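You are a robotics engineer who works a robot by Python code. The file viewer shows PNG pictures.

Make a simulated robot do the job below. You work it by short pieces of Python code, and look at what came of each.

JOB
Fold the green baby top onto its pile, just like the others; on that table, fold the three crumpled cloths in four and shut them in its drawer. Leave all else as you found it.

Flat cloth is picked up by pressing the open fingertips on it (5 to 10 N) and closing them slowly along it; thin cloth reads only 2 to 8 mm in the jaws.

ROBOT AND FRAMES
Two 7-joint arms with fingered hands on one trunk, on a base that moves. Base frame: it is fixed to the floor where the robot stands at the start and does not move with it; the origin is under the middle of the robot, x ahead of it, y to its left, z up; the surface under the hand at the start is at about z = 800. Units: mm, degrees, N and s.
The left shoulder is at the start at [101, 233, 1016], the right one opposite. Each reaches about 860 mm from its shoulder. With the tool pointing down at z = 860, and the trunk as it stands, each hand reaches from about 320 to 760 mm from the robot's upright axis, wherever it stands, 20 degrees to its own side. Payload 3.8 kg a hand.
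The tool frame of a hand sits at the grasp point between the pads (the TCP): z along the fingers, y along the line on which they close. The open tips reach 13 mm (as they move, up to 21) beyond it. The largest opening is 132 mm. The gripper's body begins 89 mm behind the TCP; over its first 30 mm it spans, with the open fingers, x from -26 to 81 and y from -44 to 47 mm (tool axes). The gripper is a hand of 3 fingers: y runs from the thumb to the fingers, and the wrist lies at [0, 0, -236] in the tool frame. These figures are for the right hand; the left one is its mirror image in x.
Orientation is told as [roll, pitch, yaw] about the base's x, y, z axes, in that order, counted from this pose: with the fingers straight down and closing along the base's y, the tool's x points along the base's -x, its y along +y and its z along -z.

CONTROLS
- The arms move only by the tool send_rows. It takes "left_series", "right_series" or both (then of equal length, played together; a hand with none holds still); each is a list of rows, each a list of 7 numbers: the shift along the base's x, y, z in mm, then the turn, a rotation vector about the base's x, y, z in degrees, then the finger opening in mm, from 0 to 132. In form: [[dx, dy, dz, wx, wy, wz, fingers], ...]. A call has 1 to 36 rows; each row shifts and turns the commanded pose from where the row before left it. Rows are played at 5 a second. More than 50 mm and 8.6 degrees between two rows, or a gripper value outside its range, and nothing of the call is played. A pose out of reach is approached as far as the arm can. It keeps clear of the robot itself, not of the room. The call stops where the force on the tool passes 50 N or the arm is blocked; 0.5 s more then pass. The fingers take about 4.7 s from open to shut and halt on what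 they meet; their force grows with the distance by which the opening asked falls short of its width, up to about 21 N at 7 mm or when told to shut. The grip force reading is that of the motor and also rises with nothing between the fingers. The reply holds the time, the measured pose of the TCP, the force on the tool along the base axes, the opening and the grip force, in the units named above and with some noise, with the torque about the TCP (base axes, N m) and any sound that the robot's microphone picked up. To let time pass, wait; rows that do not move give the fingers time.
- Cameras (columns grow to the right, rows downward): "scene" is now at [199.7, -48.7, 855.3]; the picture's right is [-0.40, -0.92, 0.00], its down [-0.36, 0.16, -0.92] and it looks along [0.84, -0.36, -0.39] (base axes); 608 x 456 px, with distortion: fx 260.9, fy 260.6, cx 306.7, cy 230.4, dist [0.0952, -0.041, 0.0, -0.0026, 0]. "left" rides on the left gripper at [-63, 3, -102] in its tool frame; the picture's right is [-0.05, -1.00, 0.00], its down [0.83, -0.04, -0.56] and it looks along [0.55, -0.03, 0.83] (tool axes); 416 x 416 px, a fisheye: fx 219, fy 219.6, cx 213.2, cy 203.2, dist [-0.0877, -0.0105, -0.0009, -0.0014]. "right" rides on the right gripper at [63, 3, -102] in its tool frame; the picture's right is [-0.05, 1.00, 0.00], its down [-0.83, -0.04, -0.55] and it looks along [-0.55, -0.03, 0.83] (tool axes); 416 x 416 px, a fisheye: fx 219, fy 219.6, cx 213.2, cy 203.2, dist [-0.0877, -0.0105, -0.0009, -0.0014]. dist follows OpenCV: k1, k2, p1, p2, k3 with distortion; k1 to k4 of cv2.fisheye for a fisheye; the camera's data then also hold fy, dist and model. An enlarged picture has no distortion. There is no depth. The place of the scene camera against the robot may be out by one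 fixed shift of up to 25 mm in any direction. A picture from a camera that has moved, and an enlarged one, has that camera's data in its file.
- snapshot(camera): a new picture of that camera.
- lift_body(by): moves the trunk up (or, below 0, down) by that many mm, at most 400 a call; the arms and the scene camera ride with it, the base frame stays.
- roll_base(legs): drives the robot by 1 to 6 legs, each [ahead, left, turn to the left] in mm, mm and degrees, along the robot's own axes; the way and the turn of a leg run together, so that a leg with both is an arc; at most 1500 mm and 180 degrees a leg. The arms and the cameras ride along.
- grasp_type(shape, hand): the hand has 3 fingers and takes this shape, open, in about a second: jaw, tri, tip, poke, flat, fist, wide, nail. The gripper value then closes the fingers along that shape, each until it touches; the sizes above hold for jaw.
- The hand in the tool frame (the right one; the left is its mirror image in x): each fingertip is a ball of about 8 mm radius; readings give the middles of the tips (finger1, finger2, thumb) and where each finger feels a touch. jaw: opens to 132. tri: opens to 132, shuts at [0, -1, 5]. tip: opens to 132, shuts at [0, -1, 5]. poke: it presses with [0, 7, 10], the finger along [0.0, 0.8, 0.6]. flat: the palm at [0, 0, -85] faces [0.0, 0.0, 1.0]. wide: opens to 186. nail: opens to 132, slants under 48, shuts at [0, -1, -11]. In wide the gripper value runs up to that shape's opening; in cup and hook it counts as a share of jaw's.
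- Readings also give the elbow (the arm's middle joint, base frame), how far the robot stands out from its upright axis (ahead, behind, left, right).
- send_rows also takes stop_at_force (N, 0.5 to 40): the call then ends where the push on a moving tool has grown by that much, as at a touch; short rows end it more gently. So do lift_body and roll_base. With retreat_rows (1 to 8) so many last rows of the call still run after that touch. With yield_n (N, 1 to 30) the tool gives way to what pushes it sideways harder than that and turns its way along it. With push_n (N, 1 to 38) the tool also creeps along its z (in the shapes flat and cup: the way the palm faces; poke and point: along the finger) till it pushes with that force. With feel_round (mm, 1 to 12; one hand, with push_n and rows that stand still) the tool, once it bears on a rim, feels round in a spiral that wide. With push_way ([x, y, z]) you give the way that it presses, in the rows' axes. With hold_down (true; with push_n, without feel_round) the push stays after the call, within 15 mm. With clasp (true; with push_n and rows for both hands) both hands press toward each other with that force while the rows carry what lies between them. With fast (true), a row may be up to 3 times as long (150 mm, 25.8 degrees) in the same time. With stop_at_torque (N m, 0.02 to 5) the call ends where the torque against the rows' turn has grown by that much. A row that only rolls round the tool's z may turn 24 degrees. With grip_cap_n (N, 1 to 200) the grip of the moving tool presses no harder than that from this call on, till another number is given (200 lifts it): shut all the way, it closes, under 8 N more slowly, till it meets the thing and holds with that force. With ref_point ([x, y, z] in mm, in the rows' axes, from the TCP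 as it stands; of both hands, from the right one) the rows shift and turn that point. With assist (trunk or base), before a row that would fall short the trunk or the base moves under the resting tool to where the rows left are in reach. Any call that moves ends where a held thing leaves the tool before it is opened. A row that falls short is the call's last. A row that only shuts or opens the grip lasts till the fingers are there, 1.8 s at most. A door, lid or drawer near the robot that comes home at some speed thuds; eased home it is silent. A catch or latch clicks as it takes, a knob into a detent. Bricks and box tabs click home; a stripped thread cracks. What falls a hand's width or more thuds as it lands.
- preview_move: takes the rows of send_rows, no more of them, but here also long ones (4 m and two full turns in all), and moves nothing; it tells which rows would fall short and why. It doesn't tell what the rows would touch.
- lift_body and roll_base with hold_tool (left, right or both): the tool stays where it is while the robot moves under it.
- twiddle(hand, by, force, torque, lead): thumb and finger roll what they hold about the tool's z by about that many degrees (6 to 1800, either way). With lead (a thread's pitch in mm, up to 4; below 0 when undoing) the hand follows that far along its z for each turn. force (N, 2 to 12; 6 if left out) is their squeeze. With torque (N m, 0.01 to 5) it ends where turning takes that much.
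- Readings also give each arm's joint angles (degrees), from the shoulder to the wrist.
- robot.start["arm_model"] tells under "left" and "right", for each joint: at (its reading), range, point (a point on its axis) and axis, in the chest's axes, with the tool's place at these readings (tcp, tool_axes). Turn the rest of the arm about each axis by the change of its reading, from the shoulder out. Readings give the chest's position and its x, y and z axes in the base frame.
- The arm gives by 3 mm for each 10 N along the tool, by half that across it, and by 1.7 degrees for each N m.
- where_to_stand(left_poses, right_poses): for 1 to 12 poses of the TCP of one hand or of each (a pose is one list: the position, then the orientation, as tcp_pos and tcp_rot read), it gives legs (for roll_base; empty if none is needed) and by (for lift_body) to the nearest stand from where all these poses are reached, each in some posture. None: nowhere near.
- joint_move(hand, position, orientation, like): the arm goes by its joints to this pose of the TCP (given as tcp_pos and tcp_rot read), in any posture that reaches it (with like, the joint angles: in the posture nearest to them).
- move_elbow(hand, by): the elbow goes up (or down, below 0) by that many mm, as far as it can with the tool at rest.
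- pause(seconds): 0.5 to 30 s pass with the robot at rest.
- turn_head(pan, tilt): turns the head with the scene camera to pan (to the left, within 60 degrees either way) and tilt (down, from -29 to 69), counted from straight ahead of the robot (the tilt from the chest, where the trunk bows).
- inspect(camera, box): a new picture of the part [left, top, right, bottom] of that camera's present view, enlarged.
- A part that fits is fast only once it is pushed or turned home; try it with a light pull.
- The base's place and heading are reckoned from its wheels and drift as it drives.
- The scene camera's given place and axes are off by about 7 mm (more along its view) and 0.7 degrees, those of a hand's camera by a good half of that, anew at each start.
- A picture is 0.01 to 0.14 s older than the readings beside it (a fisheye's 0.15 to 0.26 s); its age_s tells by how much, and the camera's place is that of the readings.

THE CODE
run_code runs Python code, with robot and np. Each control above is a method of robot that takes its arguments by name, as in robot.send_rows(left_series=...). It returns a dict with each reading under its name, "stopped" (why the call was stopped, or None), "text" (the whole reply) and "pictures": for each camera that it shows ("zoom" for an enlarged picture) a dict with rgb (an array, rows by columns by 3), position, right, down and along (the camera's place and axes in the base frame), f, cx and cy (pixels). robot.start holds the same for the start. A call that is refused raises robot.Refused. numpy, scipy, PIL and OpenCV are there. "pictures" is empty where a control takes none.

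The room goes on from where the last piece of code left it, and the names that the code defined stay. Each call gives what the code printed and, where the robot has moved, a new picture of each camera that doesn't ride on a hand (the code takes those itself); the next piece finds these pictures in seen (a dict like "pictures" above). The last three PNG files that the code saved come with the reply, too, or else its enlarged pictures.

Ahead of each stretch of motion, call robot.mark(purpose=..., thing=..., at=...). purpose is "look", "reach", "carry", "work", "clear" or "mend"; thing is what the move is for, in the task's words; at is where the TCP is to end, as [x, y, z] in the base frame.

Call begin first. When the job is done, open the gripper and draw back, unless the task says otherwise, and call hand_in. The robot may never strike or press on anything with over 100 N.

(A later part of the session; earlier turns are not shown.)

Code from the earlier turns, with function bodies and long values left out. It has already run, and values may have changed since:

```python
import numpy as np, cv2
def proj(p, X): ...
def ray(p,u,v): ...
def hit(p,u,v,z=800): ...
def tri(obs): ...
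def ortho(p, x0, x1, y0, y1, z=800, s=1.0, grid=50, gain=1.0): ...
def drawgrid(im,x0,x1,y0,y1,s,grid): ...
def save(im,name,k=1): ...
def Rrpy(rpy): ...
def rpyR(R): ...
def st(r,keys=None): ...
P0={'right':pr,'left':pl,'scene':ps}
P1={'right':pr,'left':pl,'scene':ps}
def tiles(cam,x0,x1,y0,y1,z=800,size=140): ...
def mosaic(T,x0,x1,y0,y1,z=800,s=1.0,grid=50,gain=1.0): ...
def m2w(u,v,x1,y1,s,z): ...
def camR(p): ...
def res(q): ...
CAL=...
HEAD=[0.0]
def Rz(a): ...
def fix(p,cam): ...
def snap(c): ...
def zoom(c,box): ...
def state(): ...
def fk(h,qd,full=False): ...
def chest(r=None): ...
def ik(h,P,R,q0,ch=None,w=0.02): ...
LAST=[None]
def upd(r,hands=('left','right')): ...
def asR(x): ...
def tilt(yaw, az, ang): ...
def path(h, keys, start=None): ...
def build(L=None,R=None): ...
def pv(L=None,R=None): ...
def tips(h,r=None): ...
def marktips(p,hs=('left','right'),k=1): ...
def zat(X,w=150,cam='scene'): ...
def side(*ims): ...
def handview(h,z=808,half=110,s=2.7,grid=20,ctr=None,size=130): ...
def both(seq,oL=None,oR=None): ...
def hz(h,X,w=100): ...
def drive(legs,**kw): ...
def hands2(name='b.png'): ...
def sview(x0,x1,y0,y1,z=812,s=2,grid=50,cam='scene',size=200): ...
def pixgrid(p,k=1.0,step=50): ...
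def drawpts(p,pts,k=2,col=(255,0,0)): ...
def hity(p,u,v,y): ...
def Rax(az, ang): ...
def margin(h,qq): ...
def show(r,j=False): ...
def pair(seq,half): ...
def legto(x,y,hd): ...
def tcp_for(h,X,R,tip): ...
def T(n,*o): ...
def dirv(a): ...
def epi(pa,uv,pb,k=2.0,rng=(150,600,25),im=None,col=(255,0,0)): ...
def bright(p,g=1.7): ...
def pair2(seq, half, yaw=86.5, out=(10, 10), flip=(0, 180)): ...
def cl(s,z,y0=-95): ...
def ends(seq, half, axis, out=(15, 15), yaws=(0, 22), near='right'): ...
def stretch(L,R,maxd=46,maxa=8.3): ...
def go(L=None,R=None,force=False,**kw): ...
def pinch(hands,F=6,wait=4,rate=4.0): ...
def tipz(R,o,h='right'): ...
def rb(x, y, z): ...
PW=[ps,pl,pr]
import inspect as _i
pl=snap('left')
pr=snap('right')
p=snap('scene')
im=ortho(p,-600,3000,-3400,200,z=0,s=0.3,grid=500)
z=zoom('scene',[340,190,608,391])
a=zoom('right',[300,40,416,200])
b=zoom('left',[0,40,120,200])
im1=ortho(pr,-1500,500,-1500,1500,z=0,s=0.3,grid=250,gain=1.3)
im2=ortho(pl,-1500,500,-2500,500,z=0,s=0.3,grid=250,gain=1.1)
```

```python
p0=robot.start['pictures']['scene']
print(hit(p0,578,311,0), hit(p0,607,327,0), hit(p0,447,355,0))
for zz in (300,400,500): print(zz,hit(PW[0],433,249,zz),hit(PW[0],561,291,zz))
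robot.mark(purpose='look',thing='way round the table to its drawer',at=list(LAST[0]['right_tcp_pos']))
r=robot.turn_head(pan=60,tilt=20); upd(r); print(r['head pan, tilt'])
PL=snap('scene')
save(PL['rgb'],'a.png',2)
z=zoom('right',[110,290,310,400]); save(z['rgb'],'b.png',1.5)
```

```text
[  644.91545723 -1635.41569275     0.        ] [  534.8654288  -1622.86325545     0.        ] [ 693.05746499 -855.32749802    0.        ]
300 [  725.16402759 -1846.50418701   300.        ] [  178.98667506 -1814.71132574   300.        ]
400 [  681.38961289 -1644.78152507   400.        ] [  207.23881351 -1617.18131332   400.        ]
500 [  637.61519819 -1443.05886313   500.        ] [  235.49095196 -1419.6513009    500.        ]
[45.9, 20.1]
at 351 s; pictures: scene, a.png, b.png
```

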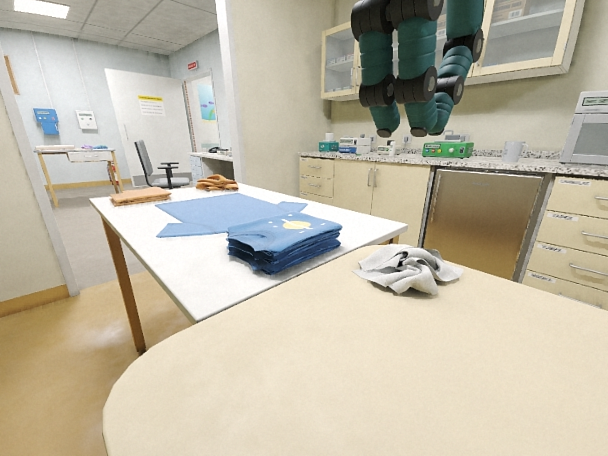

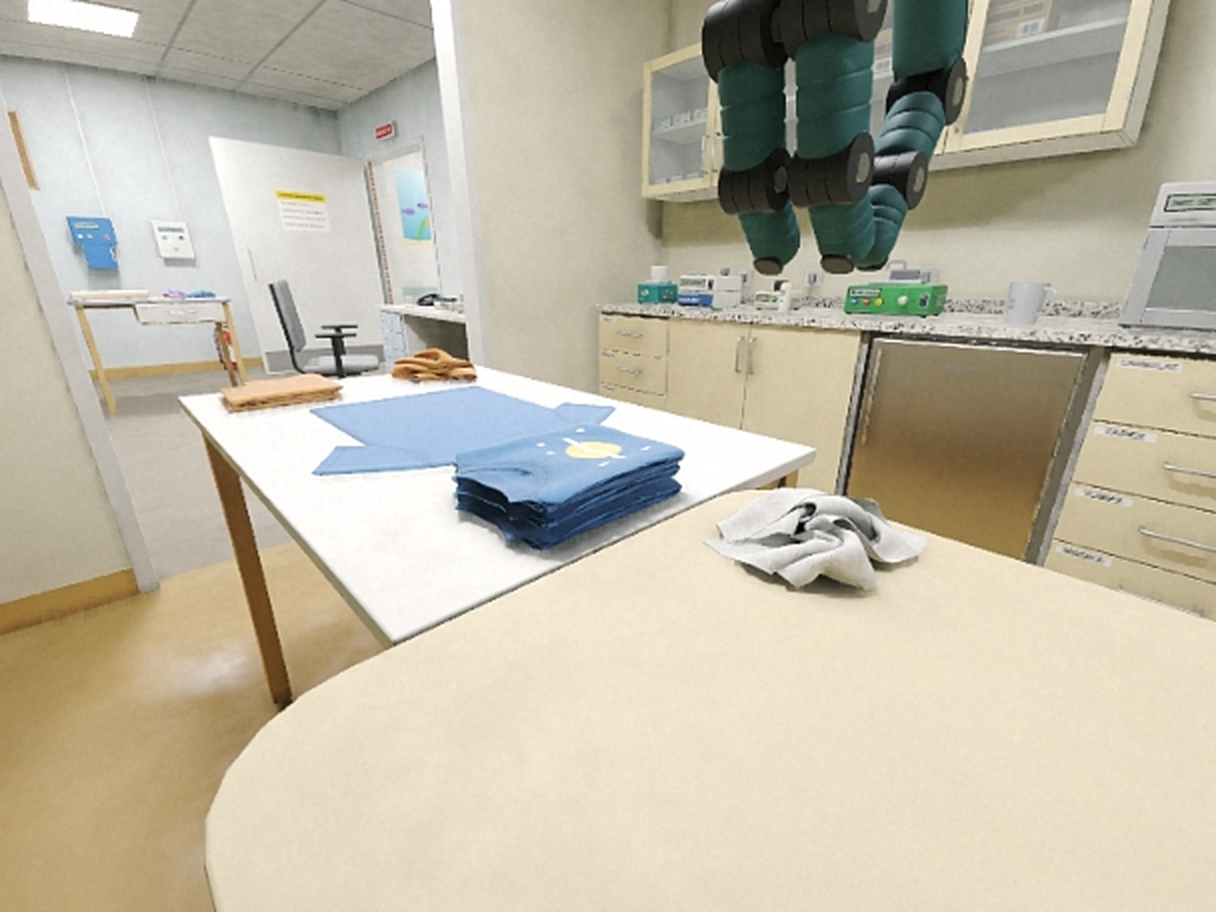

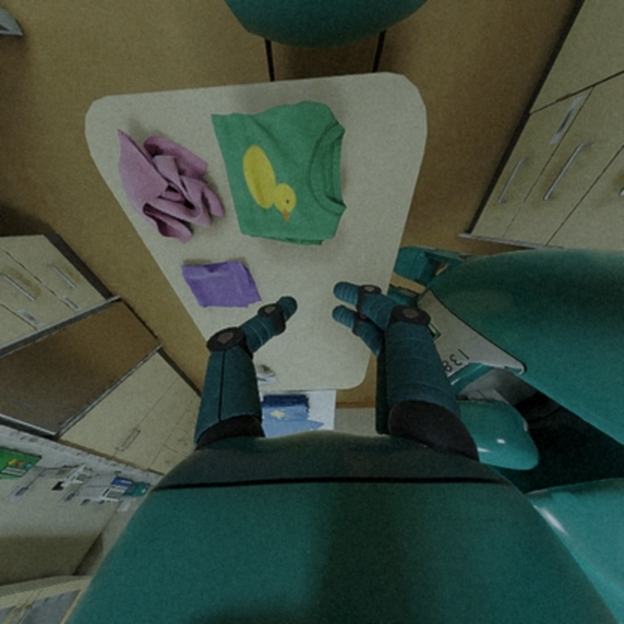

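```python
p=PL
print('wall foot',hit(p,0,317,0),hit(p,68,297,0),hit(p,79,295,0),hit(p,146,271,0))
print('leg',hit(p,140,354,0))
for zz in (740,760,780,800): print(zz,[np.round(hit(p,u,v,zz)) for u,v in [(89.5,199),(196,322),(408,225),(240,183)]])
im=ortho(p,-300,3000,-300,3000,z=0,s=0.3,grid=250); save(im,'a.png',1)
z=zoom('scene',[0,150,280,360]); save(z['rgb'],'b.png',2)
```

```text
wall foot [ 185.42165997 2168.4276402     0.        ] [ 496.96062298 2140.26343021    0.        ] [ 549.83055029 2116.15765526    0.        ] [ 967.40355083 2155.12999077    0.        ]
leg [ 639.46676882 1221.43100369    0.        ]
740 [array([ 669., 1609.,  740.]), array([569., 286., 740.]), array([1390.,  225.,  740.]), array([1494., 1512.,  740.])]
760 [array([ 653., 1503.,  760.]), array([559., 260., 760.]), array([1330.,  203.,  760.]), array([1427., 1411.,  760.])]
780 [array([ 637., 1397.,  780.]), array([549., 234., 780.]), array([1270.,  181.,  780.]), array([1361., 1311.,  780.])]
800 [array([ 621., 1290.,  800.]), array([539., 208., 800.]), array([1210.,  158.,  800.]), array([1295., 1211.,  800.])]
at 351 s; pictures: a.png, b.png
```

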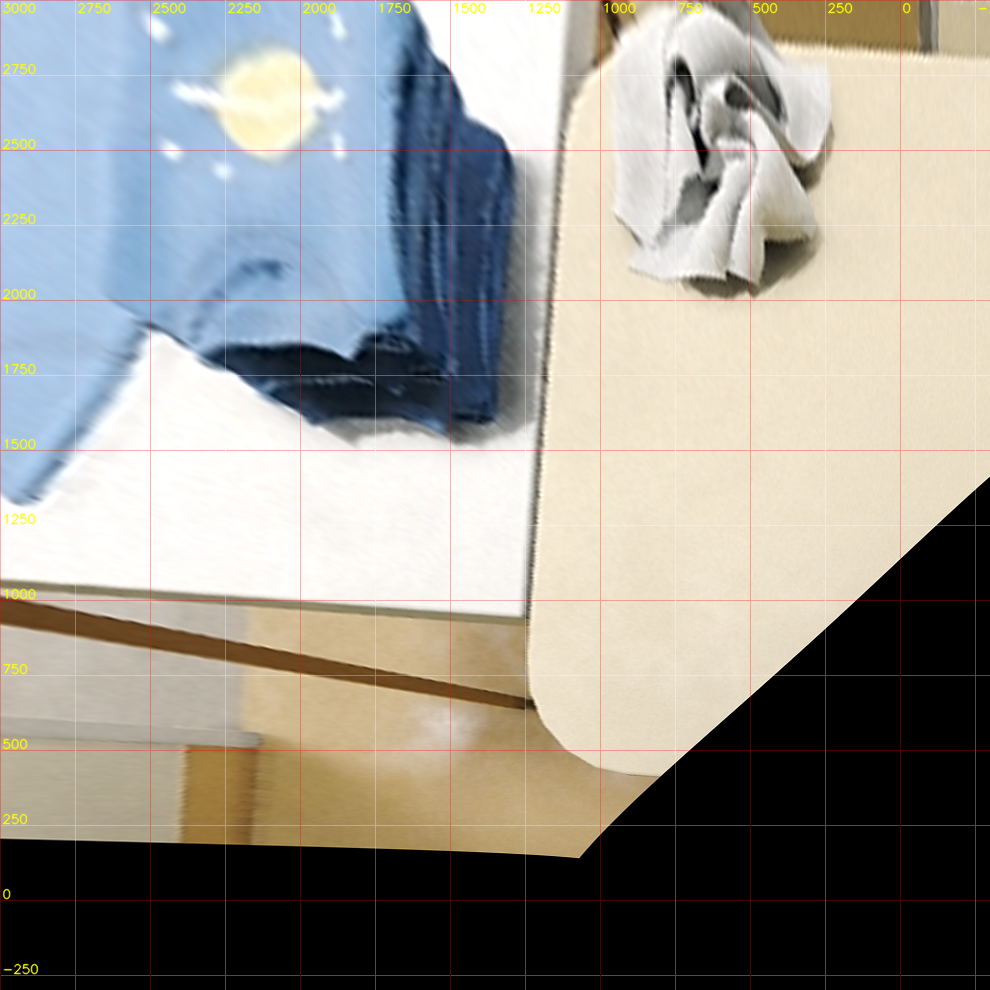

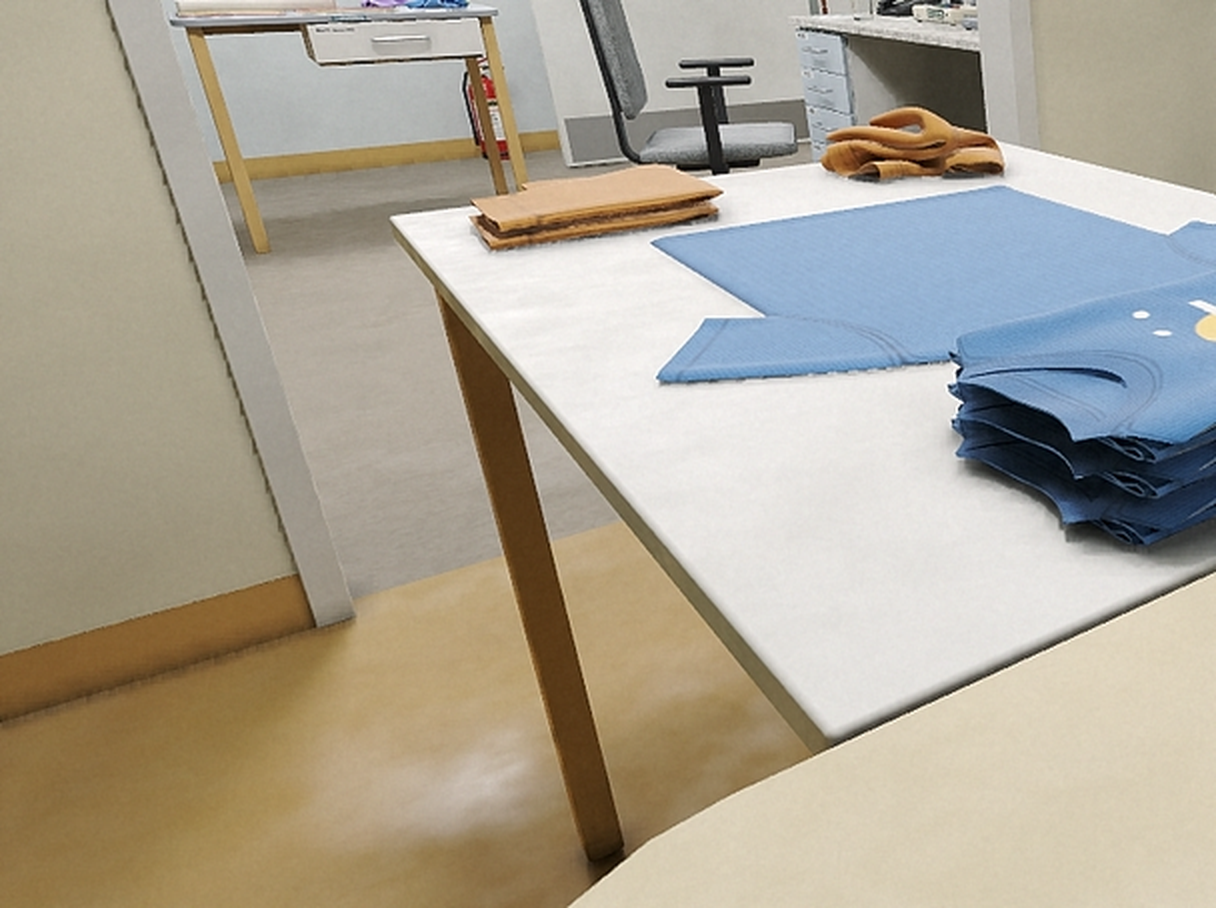

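```python
print(robot.start['stands out'])
ims=[np.hstack([P_['left']['rgb'],P_['right']['rgb']]) for P_ in (P0,P1)]
save(np.vstack(ims),'a.png',1.5)
for P_ in (P0,P1):
    for c in ('left','right','scene'): print(c,np.round(P_[c]['position']),np.round(P_[c]['along'],2))
```

```text
[550.0, 290.0, 410.0, 610.0]
left [ 527.   64. 1044.] [-0.55 -0.03 -0.83]
right [ 296. -382. 1089.] [ 0.55 -0.02 -0.83]
scene [200. -49. 855.] [ 0.84 -0.36 -0.39]
left [ 529.   64. 1216.] [-0.55 -0.03 -0.83]
right [ 298. -383. 1262.] [ 0.55 -0.02 -0.83]
scene [ 222.  -49. 1067.] [ 0.84 -0.36 -0.39]
at 351 s; pictures: a.png
```

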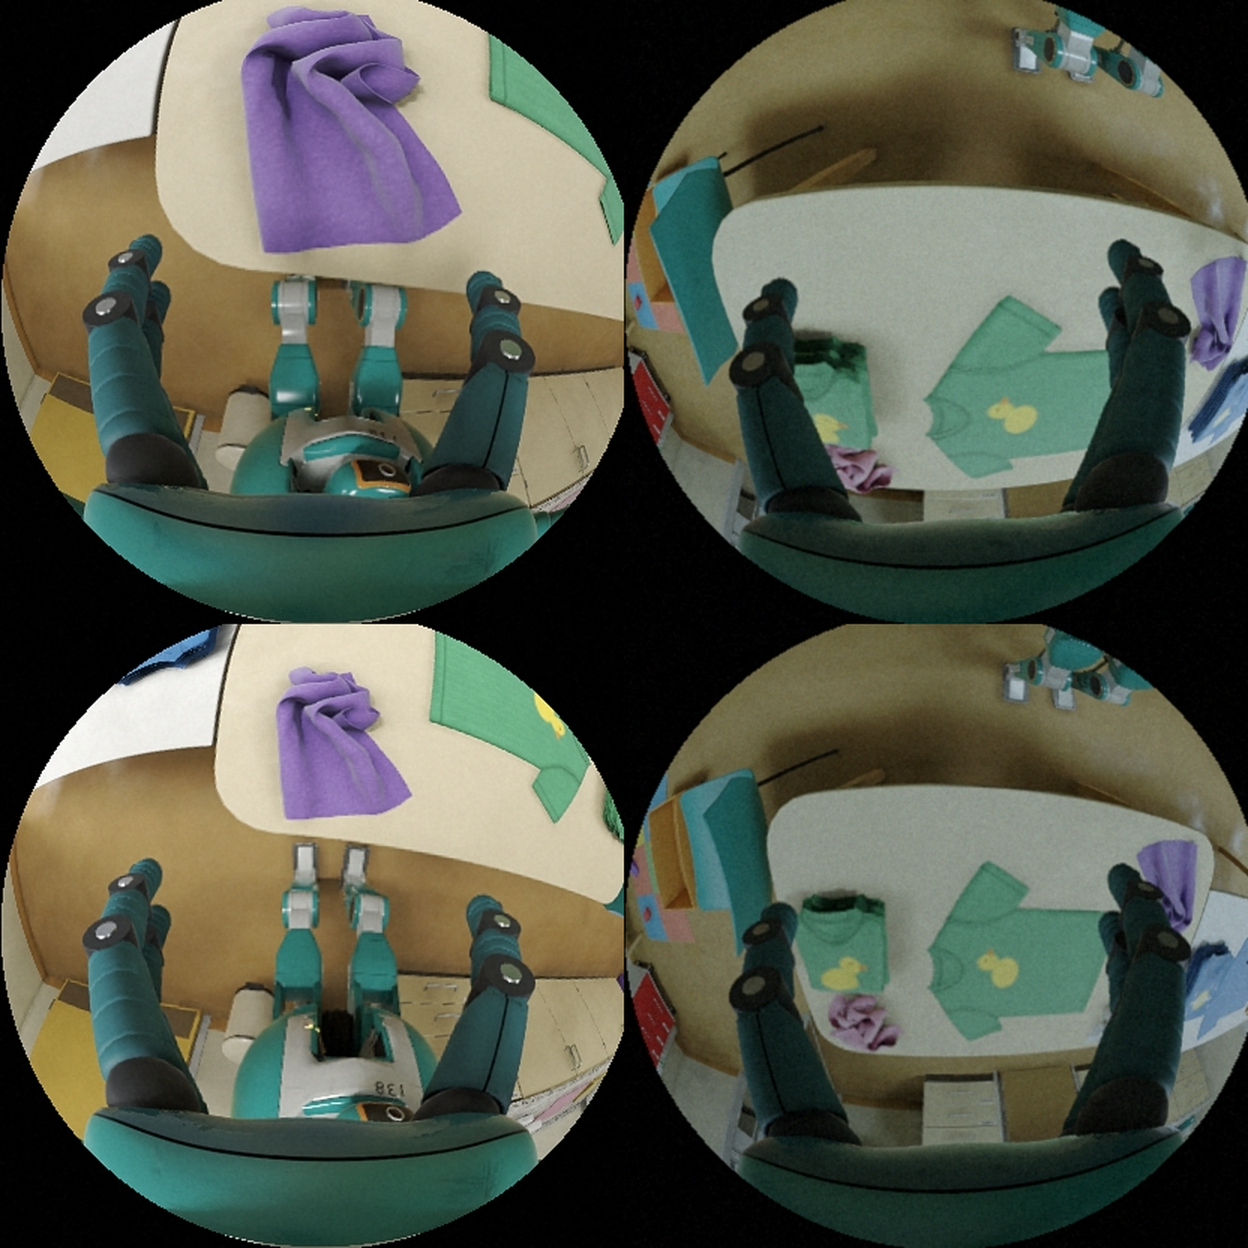

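```python
im=ortho(P1['left'],-1300,900,-800,2600,z=0,s=0.35,grid=250,gain=1.2); save(im,'a.png',1)
```

```text
at 351 s; pictures: a.png
```

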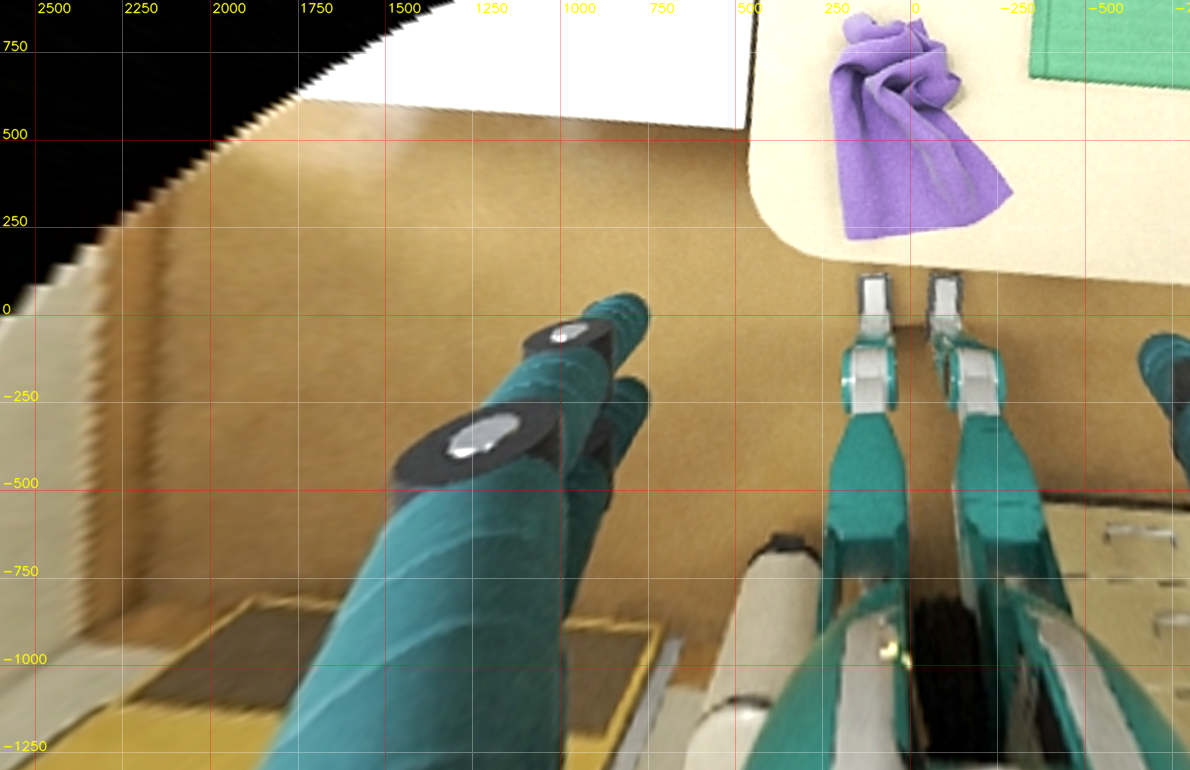

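```python
def legs_via(pts):
    bx,by,bh=LAST[0]['robot x, y, heading']; out=[]
    for x,y,hd in pts:
        dh=(hd-bh+180)%360-180
        d=Rz(-(bh+dh/2))@np.array([x-bx,y-by,0.]); a=np.radians(dh); k=1 if abs(a)<1e-3 else (a/2)/np.sin(a/2)
        out.append([round(float(d[0]*k),1),round(float(d[1]*k),1),round(float(dh),1)]); bx,by,bh=x,y,hd
    return out
lg=legs_via([(150,900,-3.9),(260,1520,-34)]); print(lg)
robot.mark(purpose='reach',thing='drawer side of the table',at=[575,1307,1080])
r=drive(lg)
print(r['stopped'], r.get('cut short'))
PG=snap('scene'); save(PG['rgb'],'a.png',2)
b=LAST[0]['robot x, y, heading']
save(ortho(PG,200,3200,0,3000,z=0,s=0.33,grid=250),'b.png',1)
```

```text
[[-126.1, 1138.6, 0.0], [-98.4, 629.3, -30.1]]
STOPPED: stopped in leg 1: the robot was blocked (the scanner: something stands in the base's way); the commanded pose is now the measured one
L pos [578.6, 166.5, 1080.5] rot [-0.0, 0.0, 86.0] F [-0.9, 0.8, -0.4] open 28.3 grip 0.1 
R pos [552.7, -232.3, 1079.4] rot [0.0, -0.0, 86.0] F [-0.1, 0.1, 0.3] open 29.4 grip 0.0 
   ['stops so far: 1', "stopped in leg 1: the robot was blocked (the scanner: something stands in the base's way); the commanded pose is now the measured one"]
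base [192.0, -5.5, -3.4] [440.0, 280.0, 520.0, 530.0]
stopped in leg 1: the robot was blocked (the scanner: something stands in the base's way); the commanded pose is now the measured one None
at 358 s; pictures: scene, a.png, b.png
```

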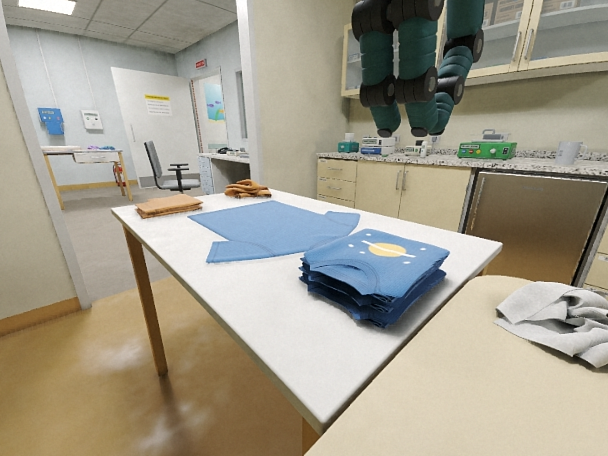

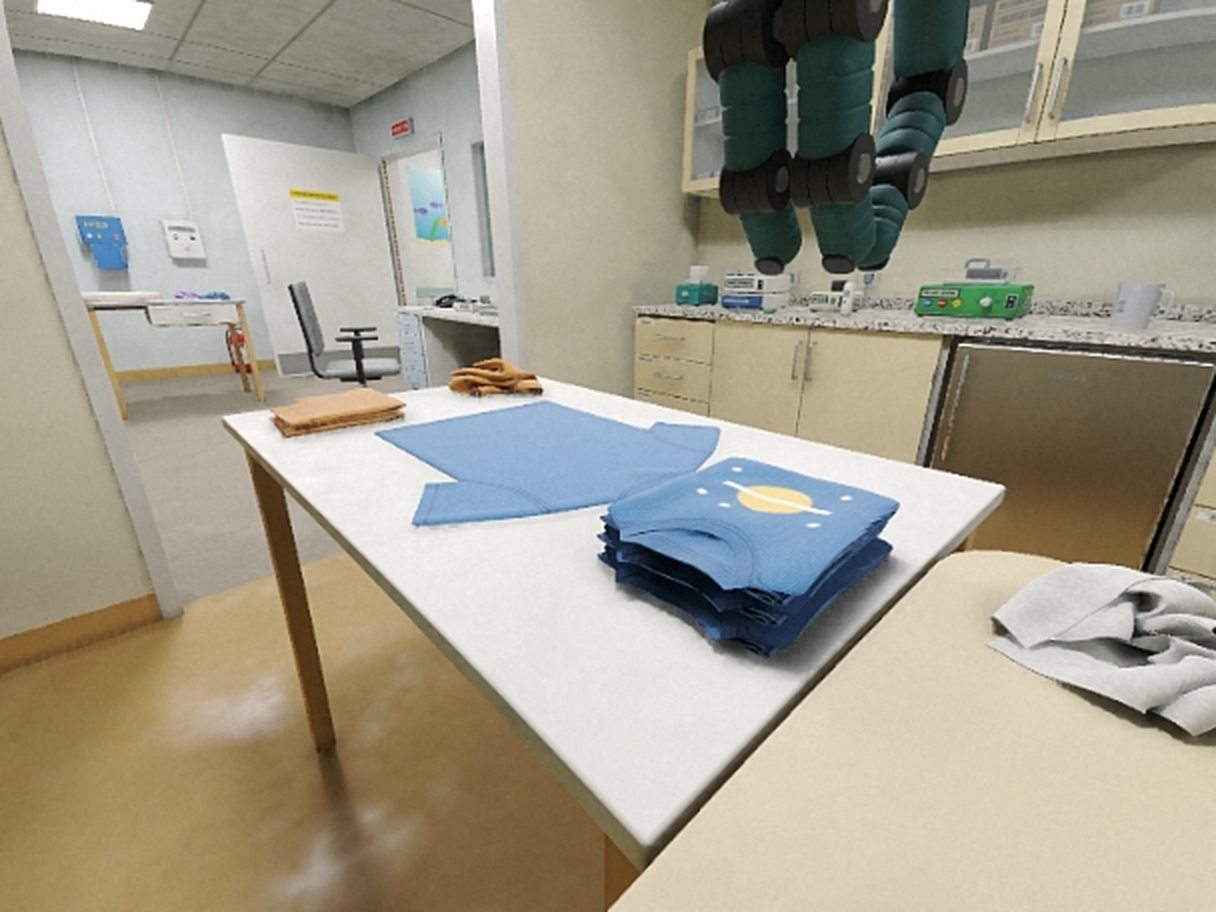

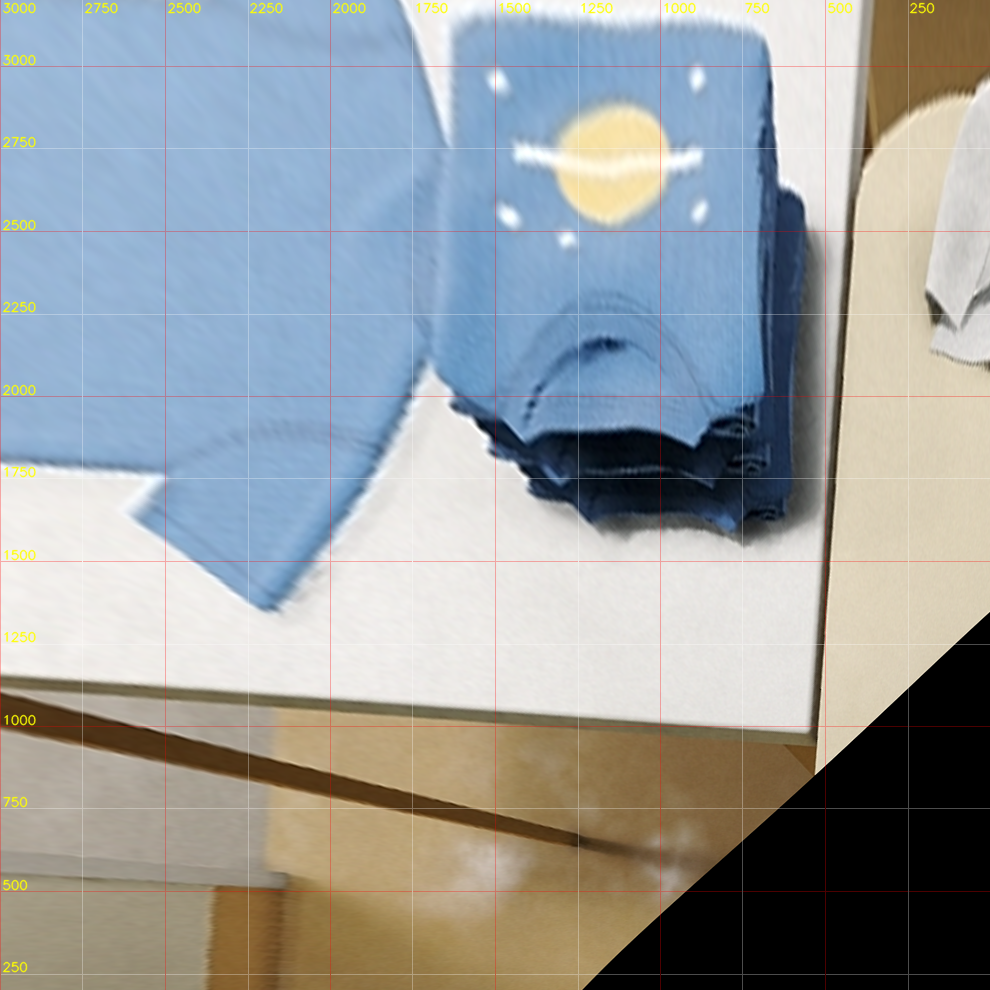

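```python
lg=legs_via([(60,60,-3.9),(100,900,-3.9),(230,1530,-34)]); print(lg)
robot.mark(purpose='reach',thing='drawer side of the table',at=[433,1152,1080])
r=drive(lg)
PG=snap('scene'); save(PG['rgb'],'a.png',2)
save(ortho(PG,200,3200,0,3000,z=0,s=0.33,grid=250),'b.png',1)
```

```text
[[-135.9, 57.0, -0.5], [-17.2, 840.8, 0.0], [-82.6, 645.5, -30.1]]
L pos [636.2, 1465.9, 1080.4] rot [-0.0, 0.0, 56.0] F [-0.2, 0.9, -0.4] open 28.3 grip 0.1 
R pos [411.8, 1135.4, 1079.2] rot [0.0, -0.0, 56.0] F [0.1, 0.0, 0.3] open 29.4 grip 0.0 
   ['stops so far: 1']
base [216.3, 1516.7, -33.4] [450.0, 280.0, 520.0, 530.0]
at 373 s; pictures: scene, a.png, b.png
```

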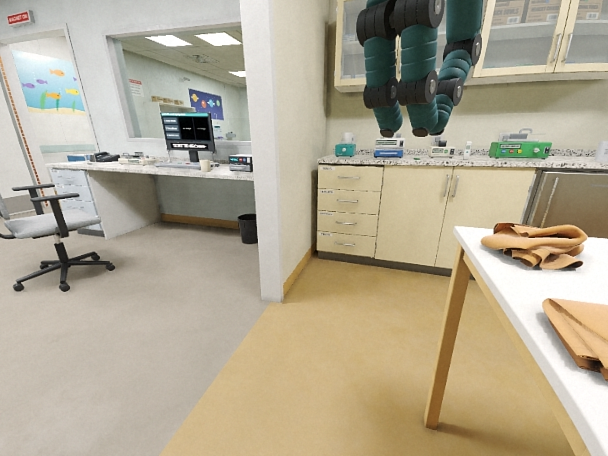

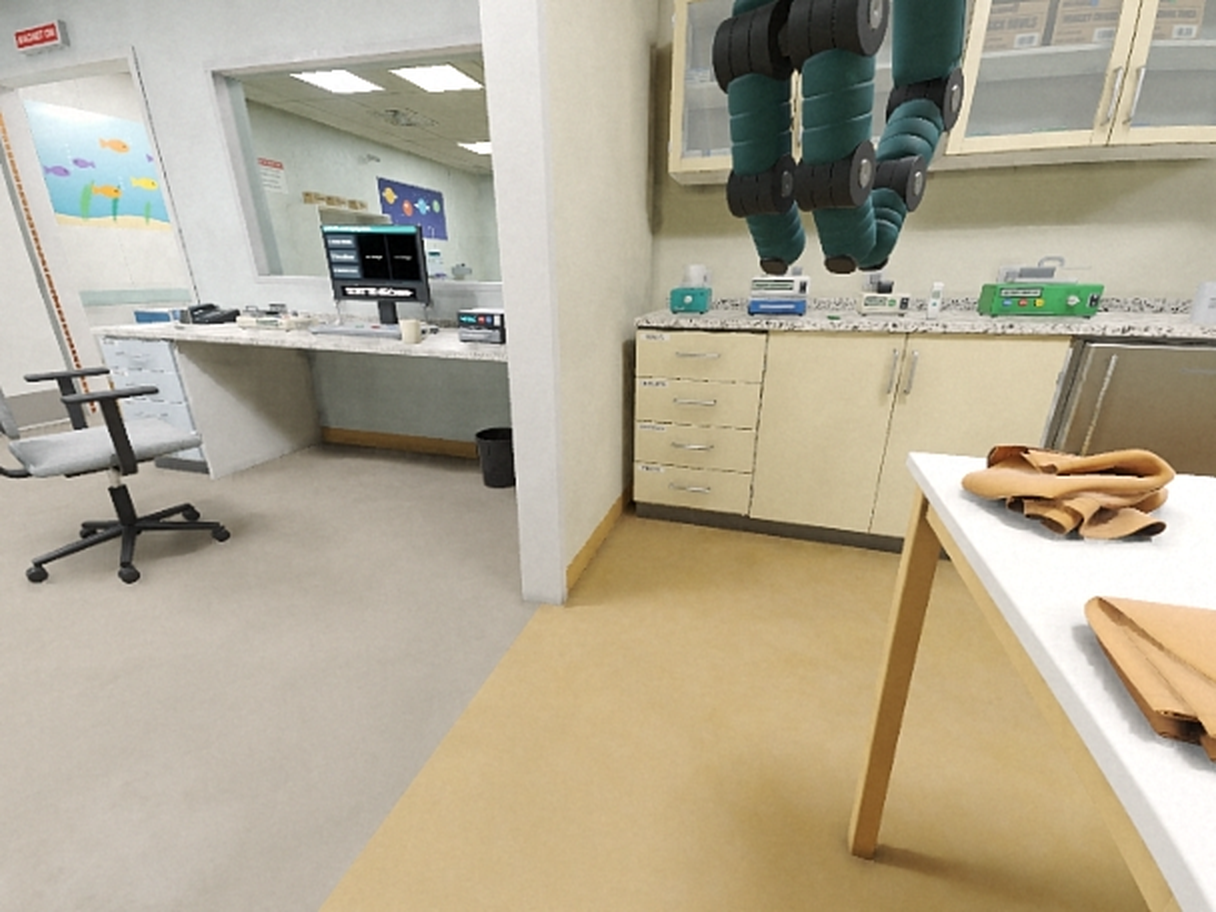

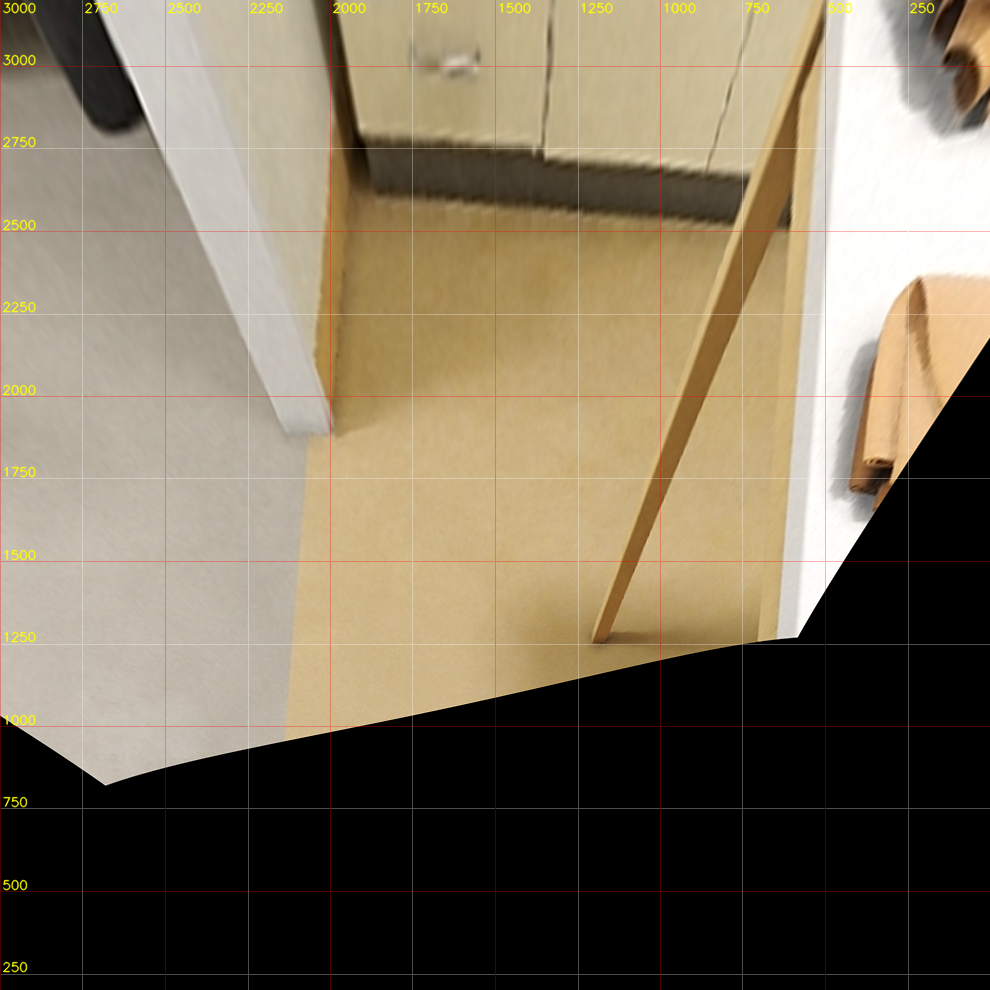

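```python
lg=legs_via([(750,1690,-52),(1400,1640,-85),(1800,1150,-122),(1750,400,-160),(1560,-200,176.3)]); print(lg)
robot.mark(purpose='reach',thing='drawer side of the table',at=[1190,20,1080])
r=drive(lg)
r=robot.turn_head(pan=0,tilt=35); upd(r)
PF=snap('scene'); save(PF['rgb'],'a.png',2)
```

```text
[[275.9, 491.4, -18.6], [288.7, 594.6, -33.0], [389.8, 512.2, -37.0], [520.3, 561.6, -38.0], [275.1, 571.1, -23.7]]
L pos [1080.6, -385.4, 1080.2] rot [-0.0, 0.0, -96.0] F [0.8, -0.5, -0.8] open 28.3 grip 0.1 
R pos [1126.8, 11.6, 1079.1] rot [0.0, -0.0, -97.0] F [-0.2, 0.0, 0.2] open 29.4 grip 0.1 
   ['stops so far: 1']
base [1479.2, -233.0, 173.8] [450.0, 280.0, 520.0, 530.0]
at 399 s; pictures: scene, a.png
```

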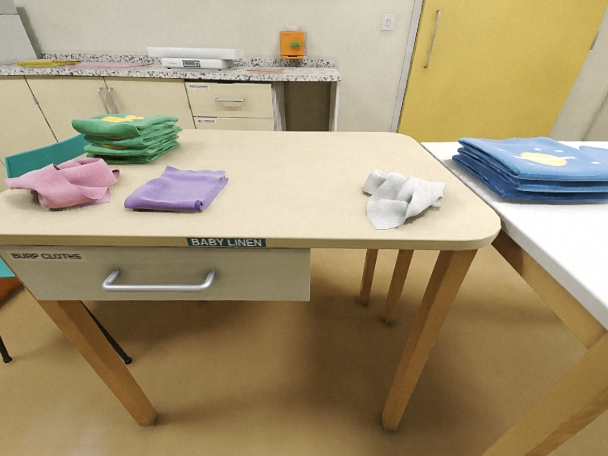

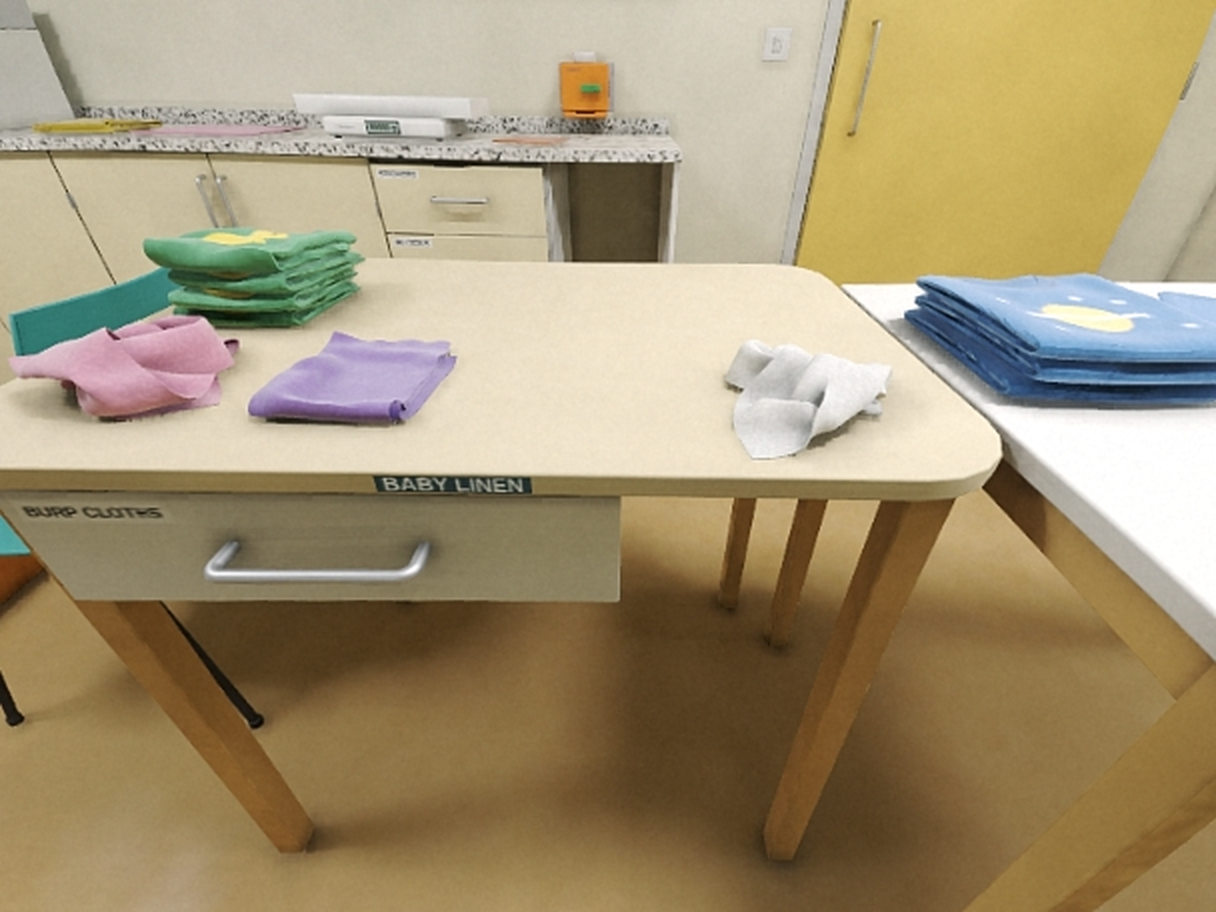

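```python
import types,dis
fs={k:v for k,v in globals().items() if isinstance(v,types.FunctionType)}
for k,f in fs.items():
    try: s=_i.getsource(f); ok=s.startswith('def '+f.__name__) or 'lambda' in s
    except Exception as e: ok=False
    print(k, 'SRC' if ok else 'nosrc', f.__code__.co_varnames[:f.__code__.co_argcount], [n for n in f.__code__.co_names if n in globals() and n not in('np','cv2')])
print(HEAD, type(robot))
```

```text
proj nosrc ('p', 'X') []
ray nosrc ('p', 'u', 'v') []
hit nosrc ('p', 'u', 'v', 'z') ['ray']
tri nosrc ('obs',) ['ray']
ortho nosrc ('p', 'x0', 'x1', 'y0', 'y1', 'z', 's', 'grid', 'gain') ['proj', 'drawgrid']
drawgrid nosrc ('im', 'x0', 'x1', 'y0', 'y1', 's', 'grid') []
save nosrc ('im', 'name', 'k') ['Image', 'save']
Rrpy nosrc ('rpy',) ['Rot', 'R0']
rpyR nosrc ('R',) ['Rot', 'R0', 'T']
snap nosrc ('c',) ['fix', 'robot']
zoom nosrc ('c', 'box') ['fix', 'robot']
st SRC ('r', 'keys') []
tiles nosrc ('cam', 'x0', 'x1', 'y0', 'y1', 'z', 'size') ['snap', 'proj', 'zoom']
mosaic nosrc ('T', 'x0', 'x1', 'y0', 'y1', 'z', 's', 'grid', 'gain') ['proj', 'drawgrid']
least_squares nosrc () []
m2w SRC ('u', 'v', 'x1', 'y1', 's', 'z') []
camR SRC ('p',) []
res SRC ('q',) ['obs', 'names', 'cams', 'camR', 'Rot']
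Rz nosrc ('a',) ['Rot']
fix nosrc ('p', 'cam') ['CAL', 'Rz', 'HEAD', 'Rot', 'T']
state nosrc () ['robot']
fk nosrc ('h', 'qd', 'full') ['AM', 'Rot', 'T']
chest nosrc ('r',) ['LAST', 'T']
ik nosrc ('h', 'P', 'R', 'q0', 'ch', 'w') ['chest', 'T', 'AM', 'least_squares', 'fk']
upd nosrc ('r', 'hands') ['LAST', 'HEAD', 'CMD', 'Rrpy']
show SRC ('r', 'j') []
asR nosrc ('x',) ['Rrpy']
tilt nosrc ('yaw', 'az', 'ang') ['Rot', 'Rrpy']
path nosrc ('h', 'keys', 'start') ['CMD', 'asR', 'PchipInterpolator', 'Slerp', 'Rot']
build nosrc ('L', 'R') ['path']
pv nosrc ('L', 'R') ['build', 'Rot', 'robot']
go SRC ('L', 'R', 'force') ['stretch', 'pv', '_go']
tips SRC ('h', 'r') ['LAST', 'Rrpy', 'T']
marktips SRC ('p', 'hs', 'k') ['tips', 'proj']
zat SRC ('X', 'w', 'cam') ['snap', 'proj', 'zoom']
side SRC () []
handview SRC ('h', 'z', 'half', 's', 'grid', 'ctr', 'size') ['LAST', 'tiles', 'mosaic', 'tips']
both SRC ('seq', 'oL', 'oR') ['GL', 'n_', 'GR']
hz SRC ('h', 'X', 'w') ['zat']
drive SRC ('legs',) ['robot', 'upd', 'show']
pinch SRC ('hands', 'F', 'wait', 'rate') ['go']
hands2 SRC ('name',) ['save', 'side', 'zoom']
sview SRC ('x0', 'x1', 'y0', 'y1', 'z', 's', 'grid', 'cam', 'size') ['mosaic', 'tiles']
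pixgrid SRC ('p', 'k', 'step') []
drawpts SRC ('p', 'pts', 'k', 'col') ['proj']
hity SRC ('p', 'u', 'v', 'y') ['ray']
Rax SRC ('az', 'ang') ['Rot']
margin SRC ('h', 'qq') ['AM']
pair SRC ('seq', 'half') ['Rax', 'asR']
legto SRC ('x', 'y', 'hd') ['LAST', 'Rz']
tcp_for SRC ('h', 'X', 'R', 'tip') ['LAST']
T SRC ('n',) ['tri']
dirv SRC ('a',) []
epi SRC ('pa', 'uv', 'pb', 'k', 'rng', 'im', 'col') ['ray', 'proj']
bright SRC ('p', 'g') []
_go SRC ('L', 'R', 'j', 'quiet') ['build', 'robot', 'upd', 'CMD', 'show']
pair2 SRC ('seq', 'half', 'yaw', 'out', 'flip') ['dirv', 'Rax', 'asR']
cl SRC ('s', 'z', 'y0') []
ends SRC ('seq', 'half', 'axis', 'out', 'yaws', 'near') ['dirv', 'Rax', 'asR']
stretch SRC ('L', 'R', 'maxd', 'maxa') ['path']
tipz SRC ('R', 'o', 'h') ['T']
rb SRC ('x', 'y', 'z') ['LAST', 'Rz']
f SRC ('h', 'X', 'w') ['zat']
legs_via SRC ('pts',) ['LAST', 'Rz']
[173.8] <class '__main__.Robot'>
at 399 s; pictures: none, as the robot has not moved
```

```python
def mini(f):
    print('==',f.__name__, ' '.join((i.opname.replace('LOAD_','').lower()[:6]+':'+str(i.argrepr)) if i.argrepr else i.opname.lower() for i in dis.get_instructions(f) if i.opname not in('RESUME','PUSH_NULL','CACHE','PRECALL')))
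for k in ['fix','upd','chest']: mini(fs[k])
print(CAL)
print([a for a in dir(robot) if not a.startswith('__')])
print({k:(type(v).__name__) for k,v in LAST[0].items()})
print({k:(type(v).__name__) for k,v in PF.items()})
```

```text
== fix global:dict + NULL fast:p call store_:p global:CAL fast:cam binary_subscr unpack_sequence store_:t, w global:np attr:stack + NULL|self fast:p const:'right' binary_subscr fast:p const:'down' binary_subscr fast:p const:'along' binary_subscr build_list const:1 call store_:Rc global:np attr:array + NULL|self fast:p const:'position' binary_subscr call fast:Rc attr:copy + NULL|self call build_tuple fast:p const:'raw' store_subscr global:np attr:array + NULL|self fast:p const:'position' binary_subscr call fast:cam const:'scene' compar:bool(==) pop_ju:to L1 global:Rz + NULL global:HEAD const:0 binary_subscr call fast:t binary:@ jump_f:to L2 fast_f:Rc, t binary:@ binary:+ fast:p const:'position' store_subscr fast:Rc global:Rot attr:from_rotvec + NULL|self global:np attr:radians + NULL|self fast:w call call attr:as_matrix + NULL|self call binary:@ store_:Rc fast:Rc attr:T unpack_sequence fast:p const:'right' store_subscr fast:p const:'down' store_subscr fast:p const:'along' store_subscr fast:p return_value
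== upd fast:r global:LAST const:0 store_subscr fast:r const:'robot x, y, heading' binary_subscr const:2 binary_subscr global:HEAD const:0 store_subscr fast:hands get_iter for_it:to L4 store_:h fast:h global:CMD contains_op pop_ju:to L2 global:CMD fast:h binary_subscr const:2 binary_subscr jump_f:to L3 const:132.0 store_:o global:np attr:array + NULL|self fast_f:r, h const:'_tcp_pos' binary:+ binary_subscr global:float call global:Rrpy + NULL fast_f:r, h const:'_tcp_rot' binary:+ binary_subscr call fast:o build_list global:CMD fast:h store_subscr jump_b:to L1 end_for pop_top return:None
== chest fast:r copy to_bool pop_ju:to L1 pop_top global:LAST const:0 binary_subscr store_:r global:np attr:array + NULL|self fast:r const:'chest position' binary_subscr call global:np attr:array + NULL|self fast:r const:'chest axes' binary_subscr call attr:T build_tuple return_value
{'scene': (array([ 4.2, 24. , -4.2]), array([ 0.18, -0.04, -0.15])), 'right': (array([-0.70144392, -0.16510178,  2.25628531]), array([ 0.01787723, -0.2127177 ,  0.21154885])), 'left': (array([ 0.51097527,  2.33371735, -1.09863525]), array([-0.17292025,  0.15315338, -0.09882543]))}
['Refused', '_answer', '_n', 'start']
{'stopped': 'NoneType', 'text': 'str', 'clock': 'float', 'left_tcp_pos': 'list', 'left_tcp_rot': 'list', 'left_wrist_force': 'list', 'left_torque': 'list', 'left_opening': 'float', 'left_finger_force': 'float', 'left_shape': 'str', 'left_fingertips': 'list', 'left_joint angles': 'list', 'left_elbow': 'list', 'right_tcp_pos': 'list', 'right_tcp_rot': 'list', 'right_wrist_force': 'list', 'right_torque': 'list', 'right_opening': 'float', 'right_finger_force': 'float', 'right_shape': 'str', 'right_fingertips': 'list', 'right_joint angles': 'list', 'right_elbow': 'list', 'trunk travel left (down, up)':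 'list', 'robot x, y, heading': 'list', 'stands out': 'list', 'chest position': 'list', 'chest axes': 'list', 'head pan, tilt': 'list', 'stops so far': 'int', 'pictures': 'dict'}
{'position': 'ndarray', 'right': 'ndarray', 'down': 'ndarray', 'along': 'ndarray', 'f': 'float', 'cx': 'float', 'cy': 'float', 'fy': 'float', 'dist': 'ndarray', 'model': 'str', 'age_s': 'float', 'rgb': 'ndarray', 'raw': 'tuple'}
at 399 s; pictures: none, as the robot has not moved
```

```python
save(sview(330,1150,-800,300,z=801,s=1.1,grid=50,size=250),'a.png')
print(LAST[0]['text'])
```

```text
clock: 399.3
left_tcp_pos: [1080.8, -385.5, 1080.4]
left_tcp_rot: [-0.1, 0.1, -96.5]
left_wrist_force: [0.9, -0.5, -0.8]
left_torque: [0.09, 0.15, 0.0]
left_opening: 28.3
left_finger_force: 0.1
left_shape: jaw
left_fingertips: [[-12.3, 23.0, 5.9], [12.7, 23.1, 5.0], [-0.3, -24.5, 3.7]]
left_joint angles: [92.7, 69.7, -61.2, 116.5, -73.8, 97.9, 68.9]
left_elbow: [1182.1, -663.0, 1267.1]
right_tcp_pos: [1127.0, 11.5, 1079.2]
right_tcp_rot: [0.1, -0.1, -96.7]
right_wrist_force: [-0.3, -0.3, 0.1]
right_torque: [0.05, -0.06, 0.0]
right_opening: 29.4
right_finger_force: 0.1
right_shape: jaw
right_fingertips: [[11.9, 23.2, 5.1], [-11.9, 23.6, 4.4], [-0.1, -23.7, 4.6]]
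right_joint angles: [91.4, 71.7, -60.3, 117.3, -73.5, 98.1, 68.5]
right_elbow: [1290.9, 257.2, 1265.0]
trunk travel left (down, up): [-482.0, 0.0]
robot x, y, heading: [1479.1, -233.1, 173.8]
stands out: [440.0, 280.0, 520.0, 530.0]
chest position: [1498.3, -235.6, 1183.6]
chest axes: [[-0.987, 0.1072, -0.1198], [-0.108, -0.9941, 0.0], [-0.1191, 0.0129, 0.9928]]
head pan, tilt: [0.0, 34.9]
stops so far: 1
at 399 s; pictures: a.png
```

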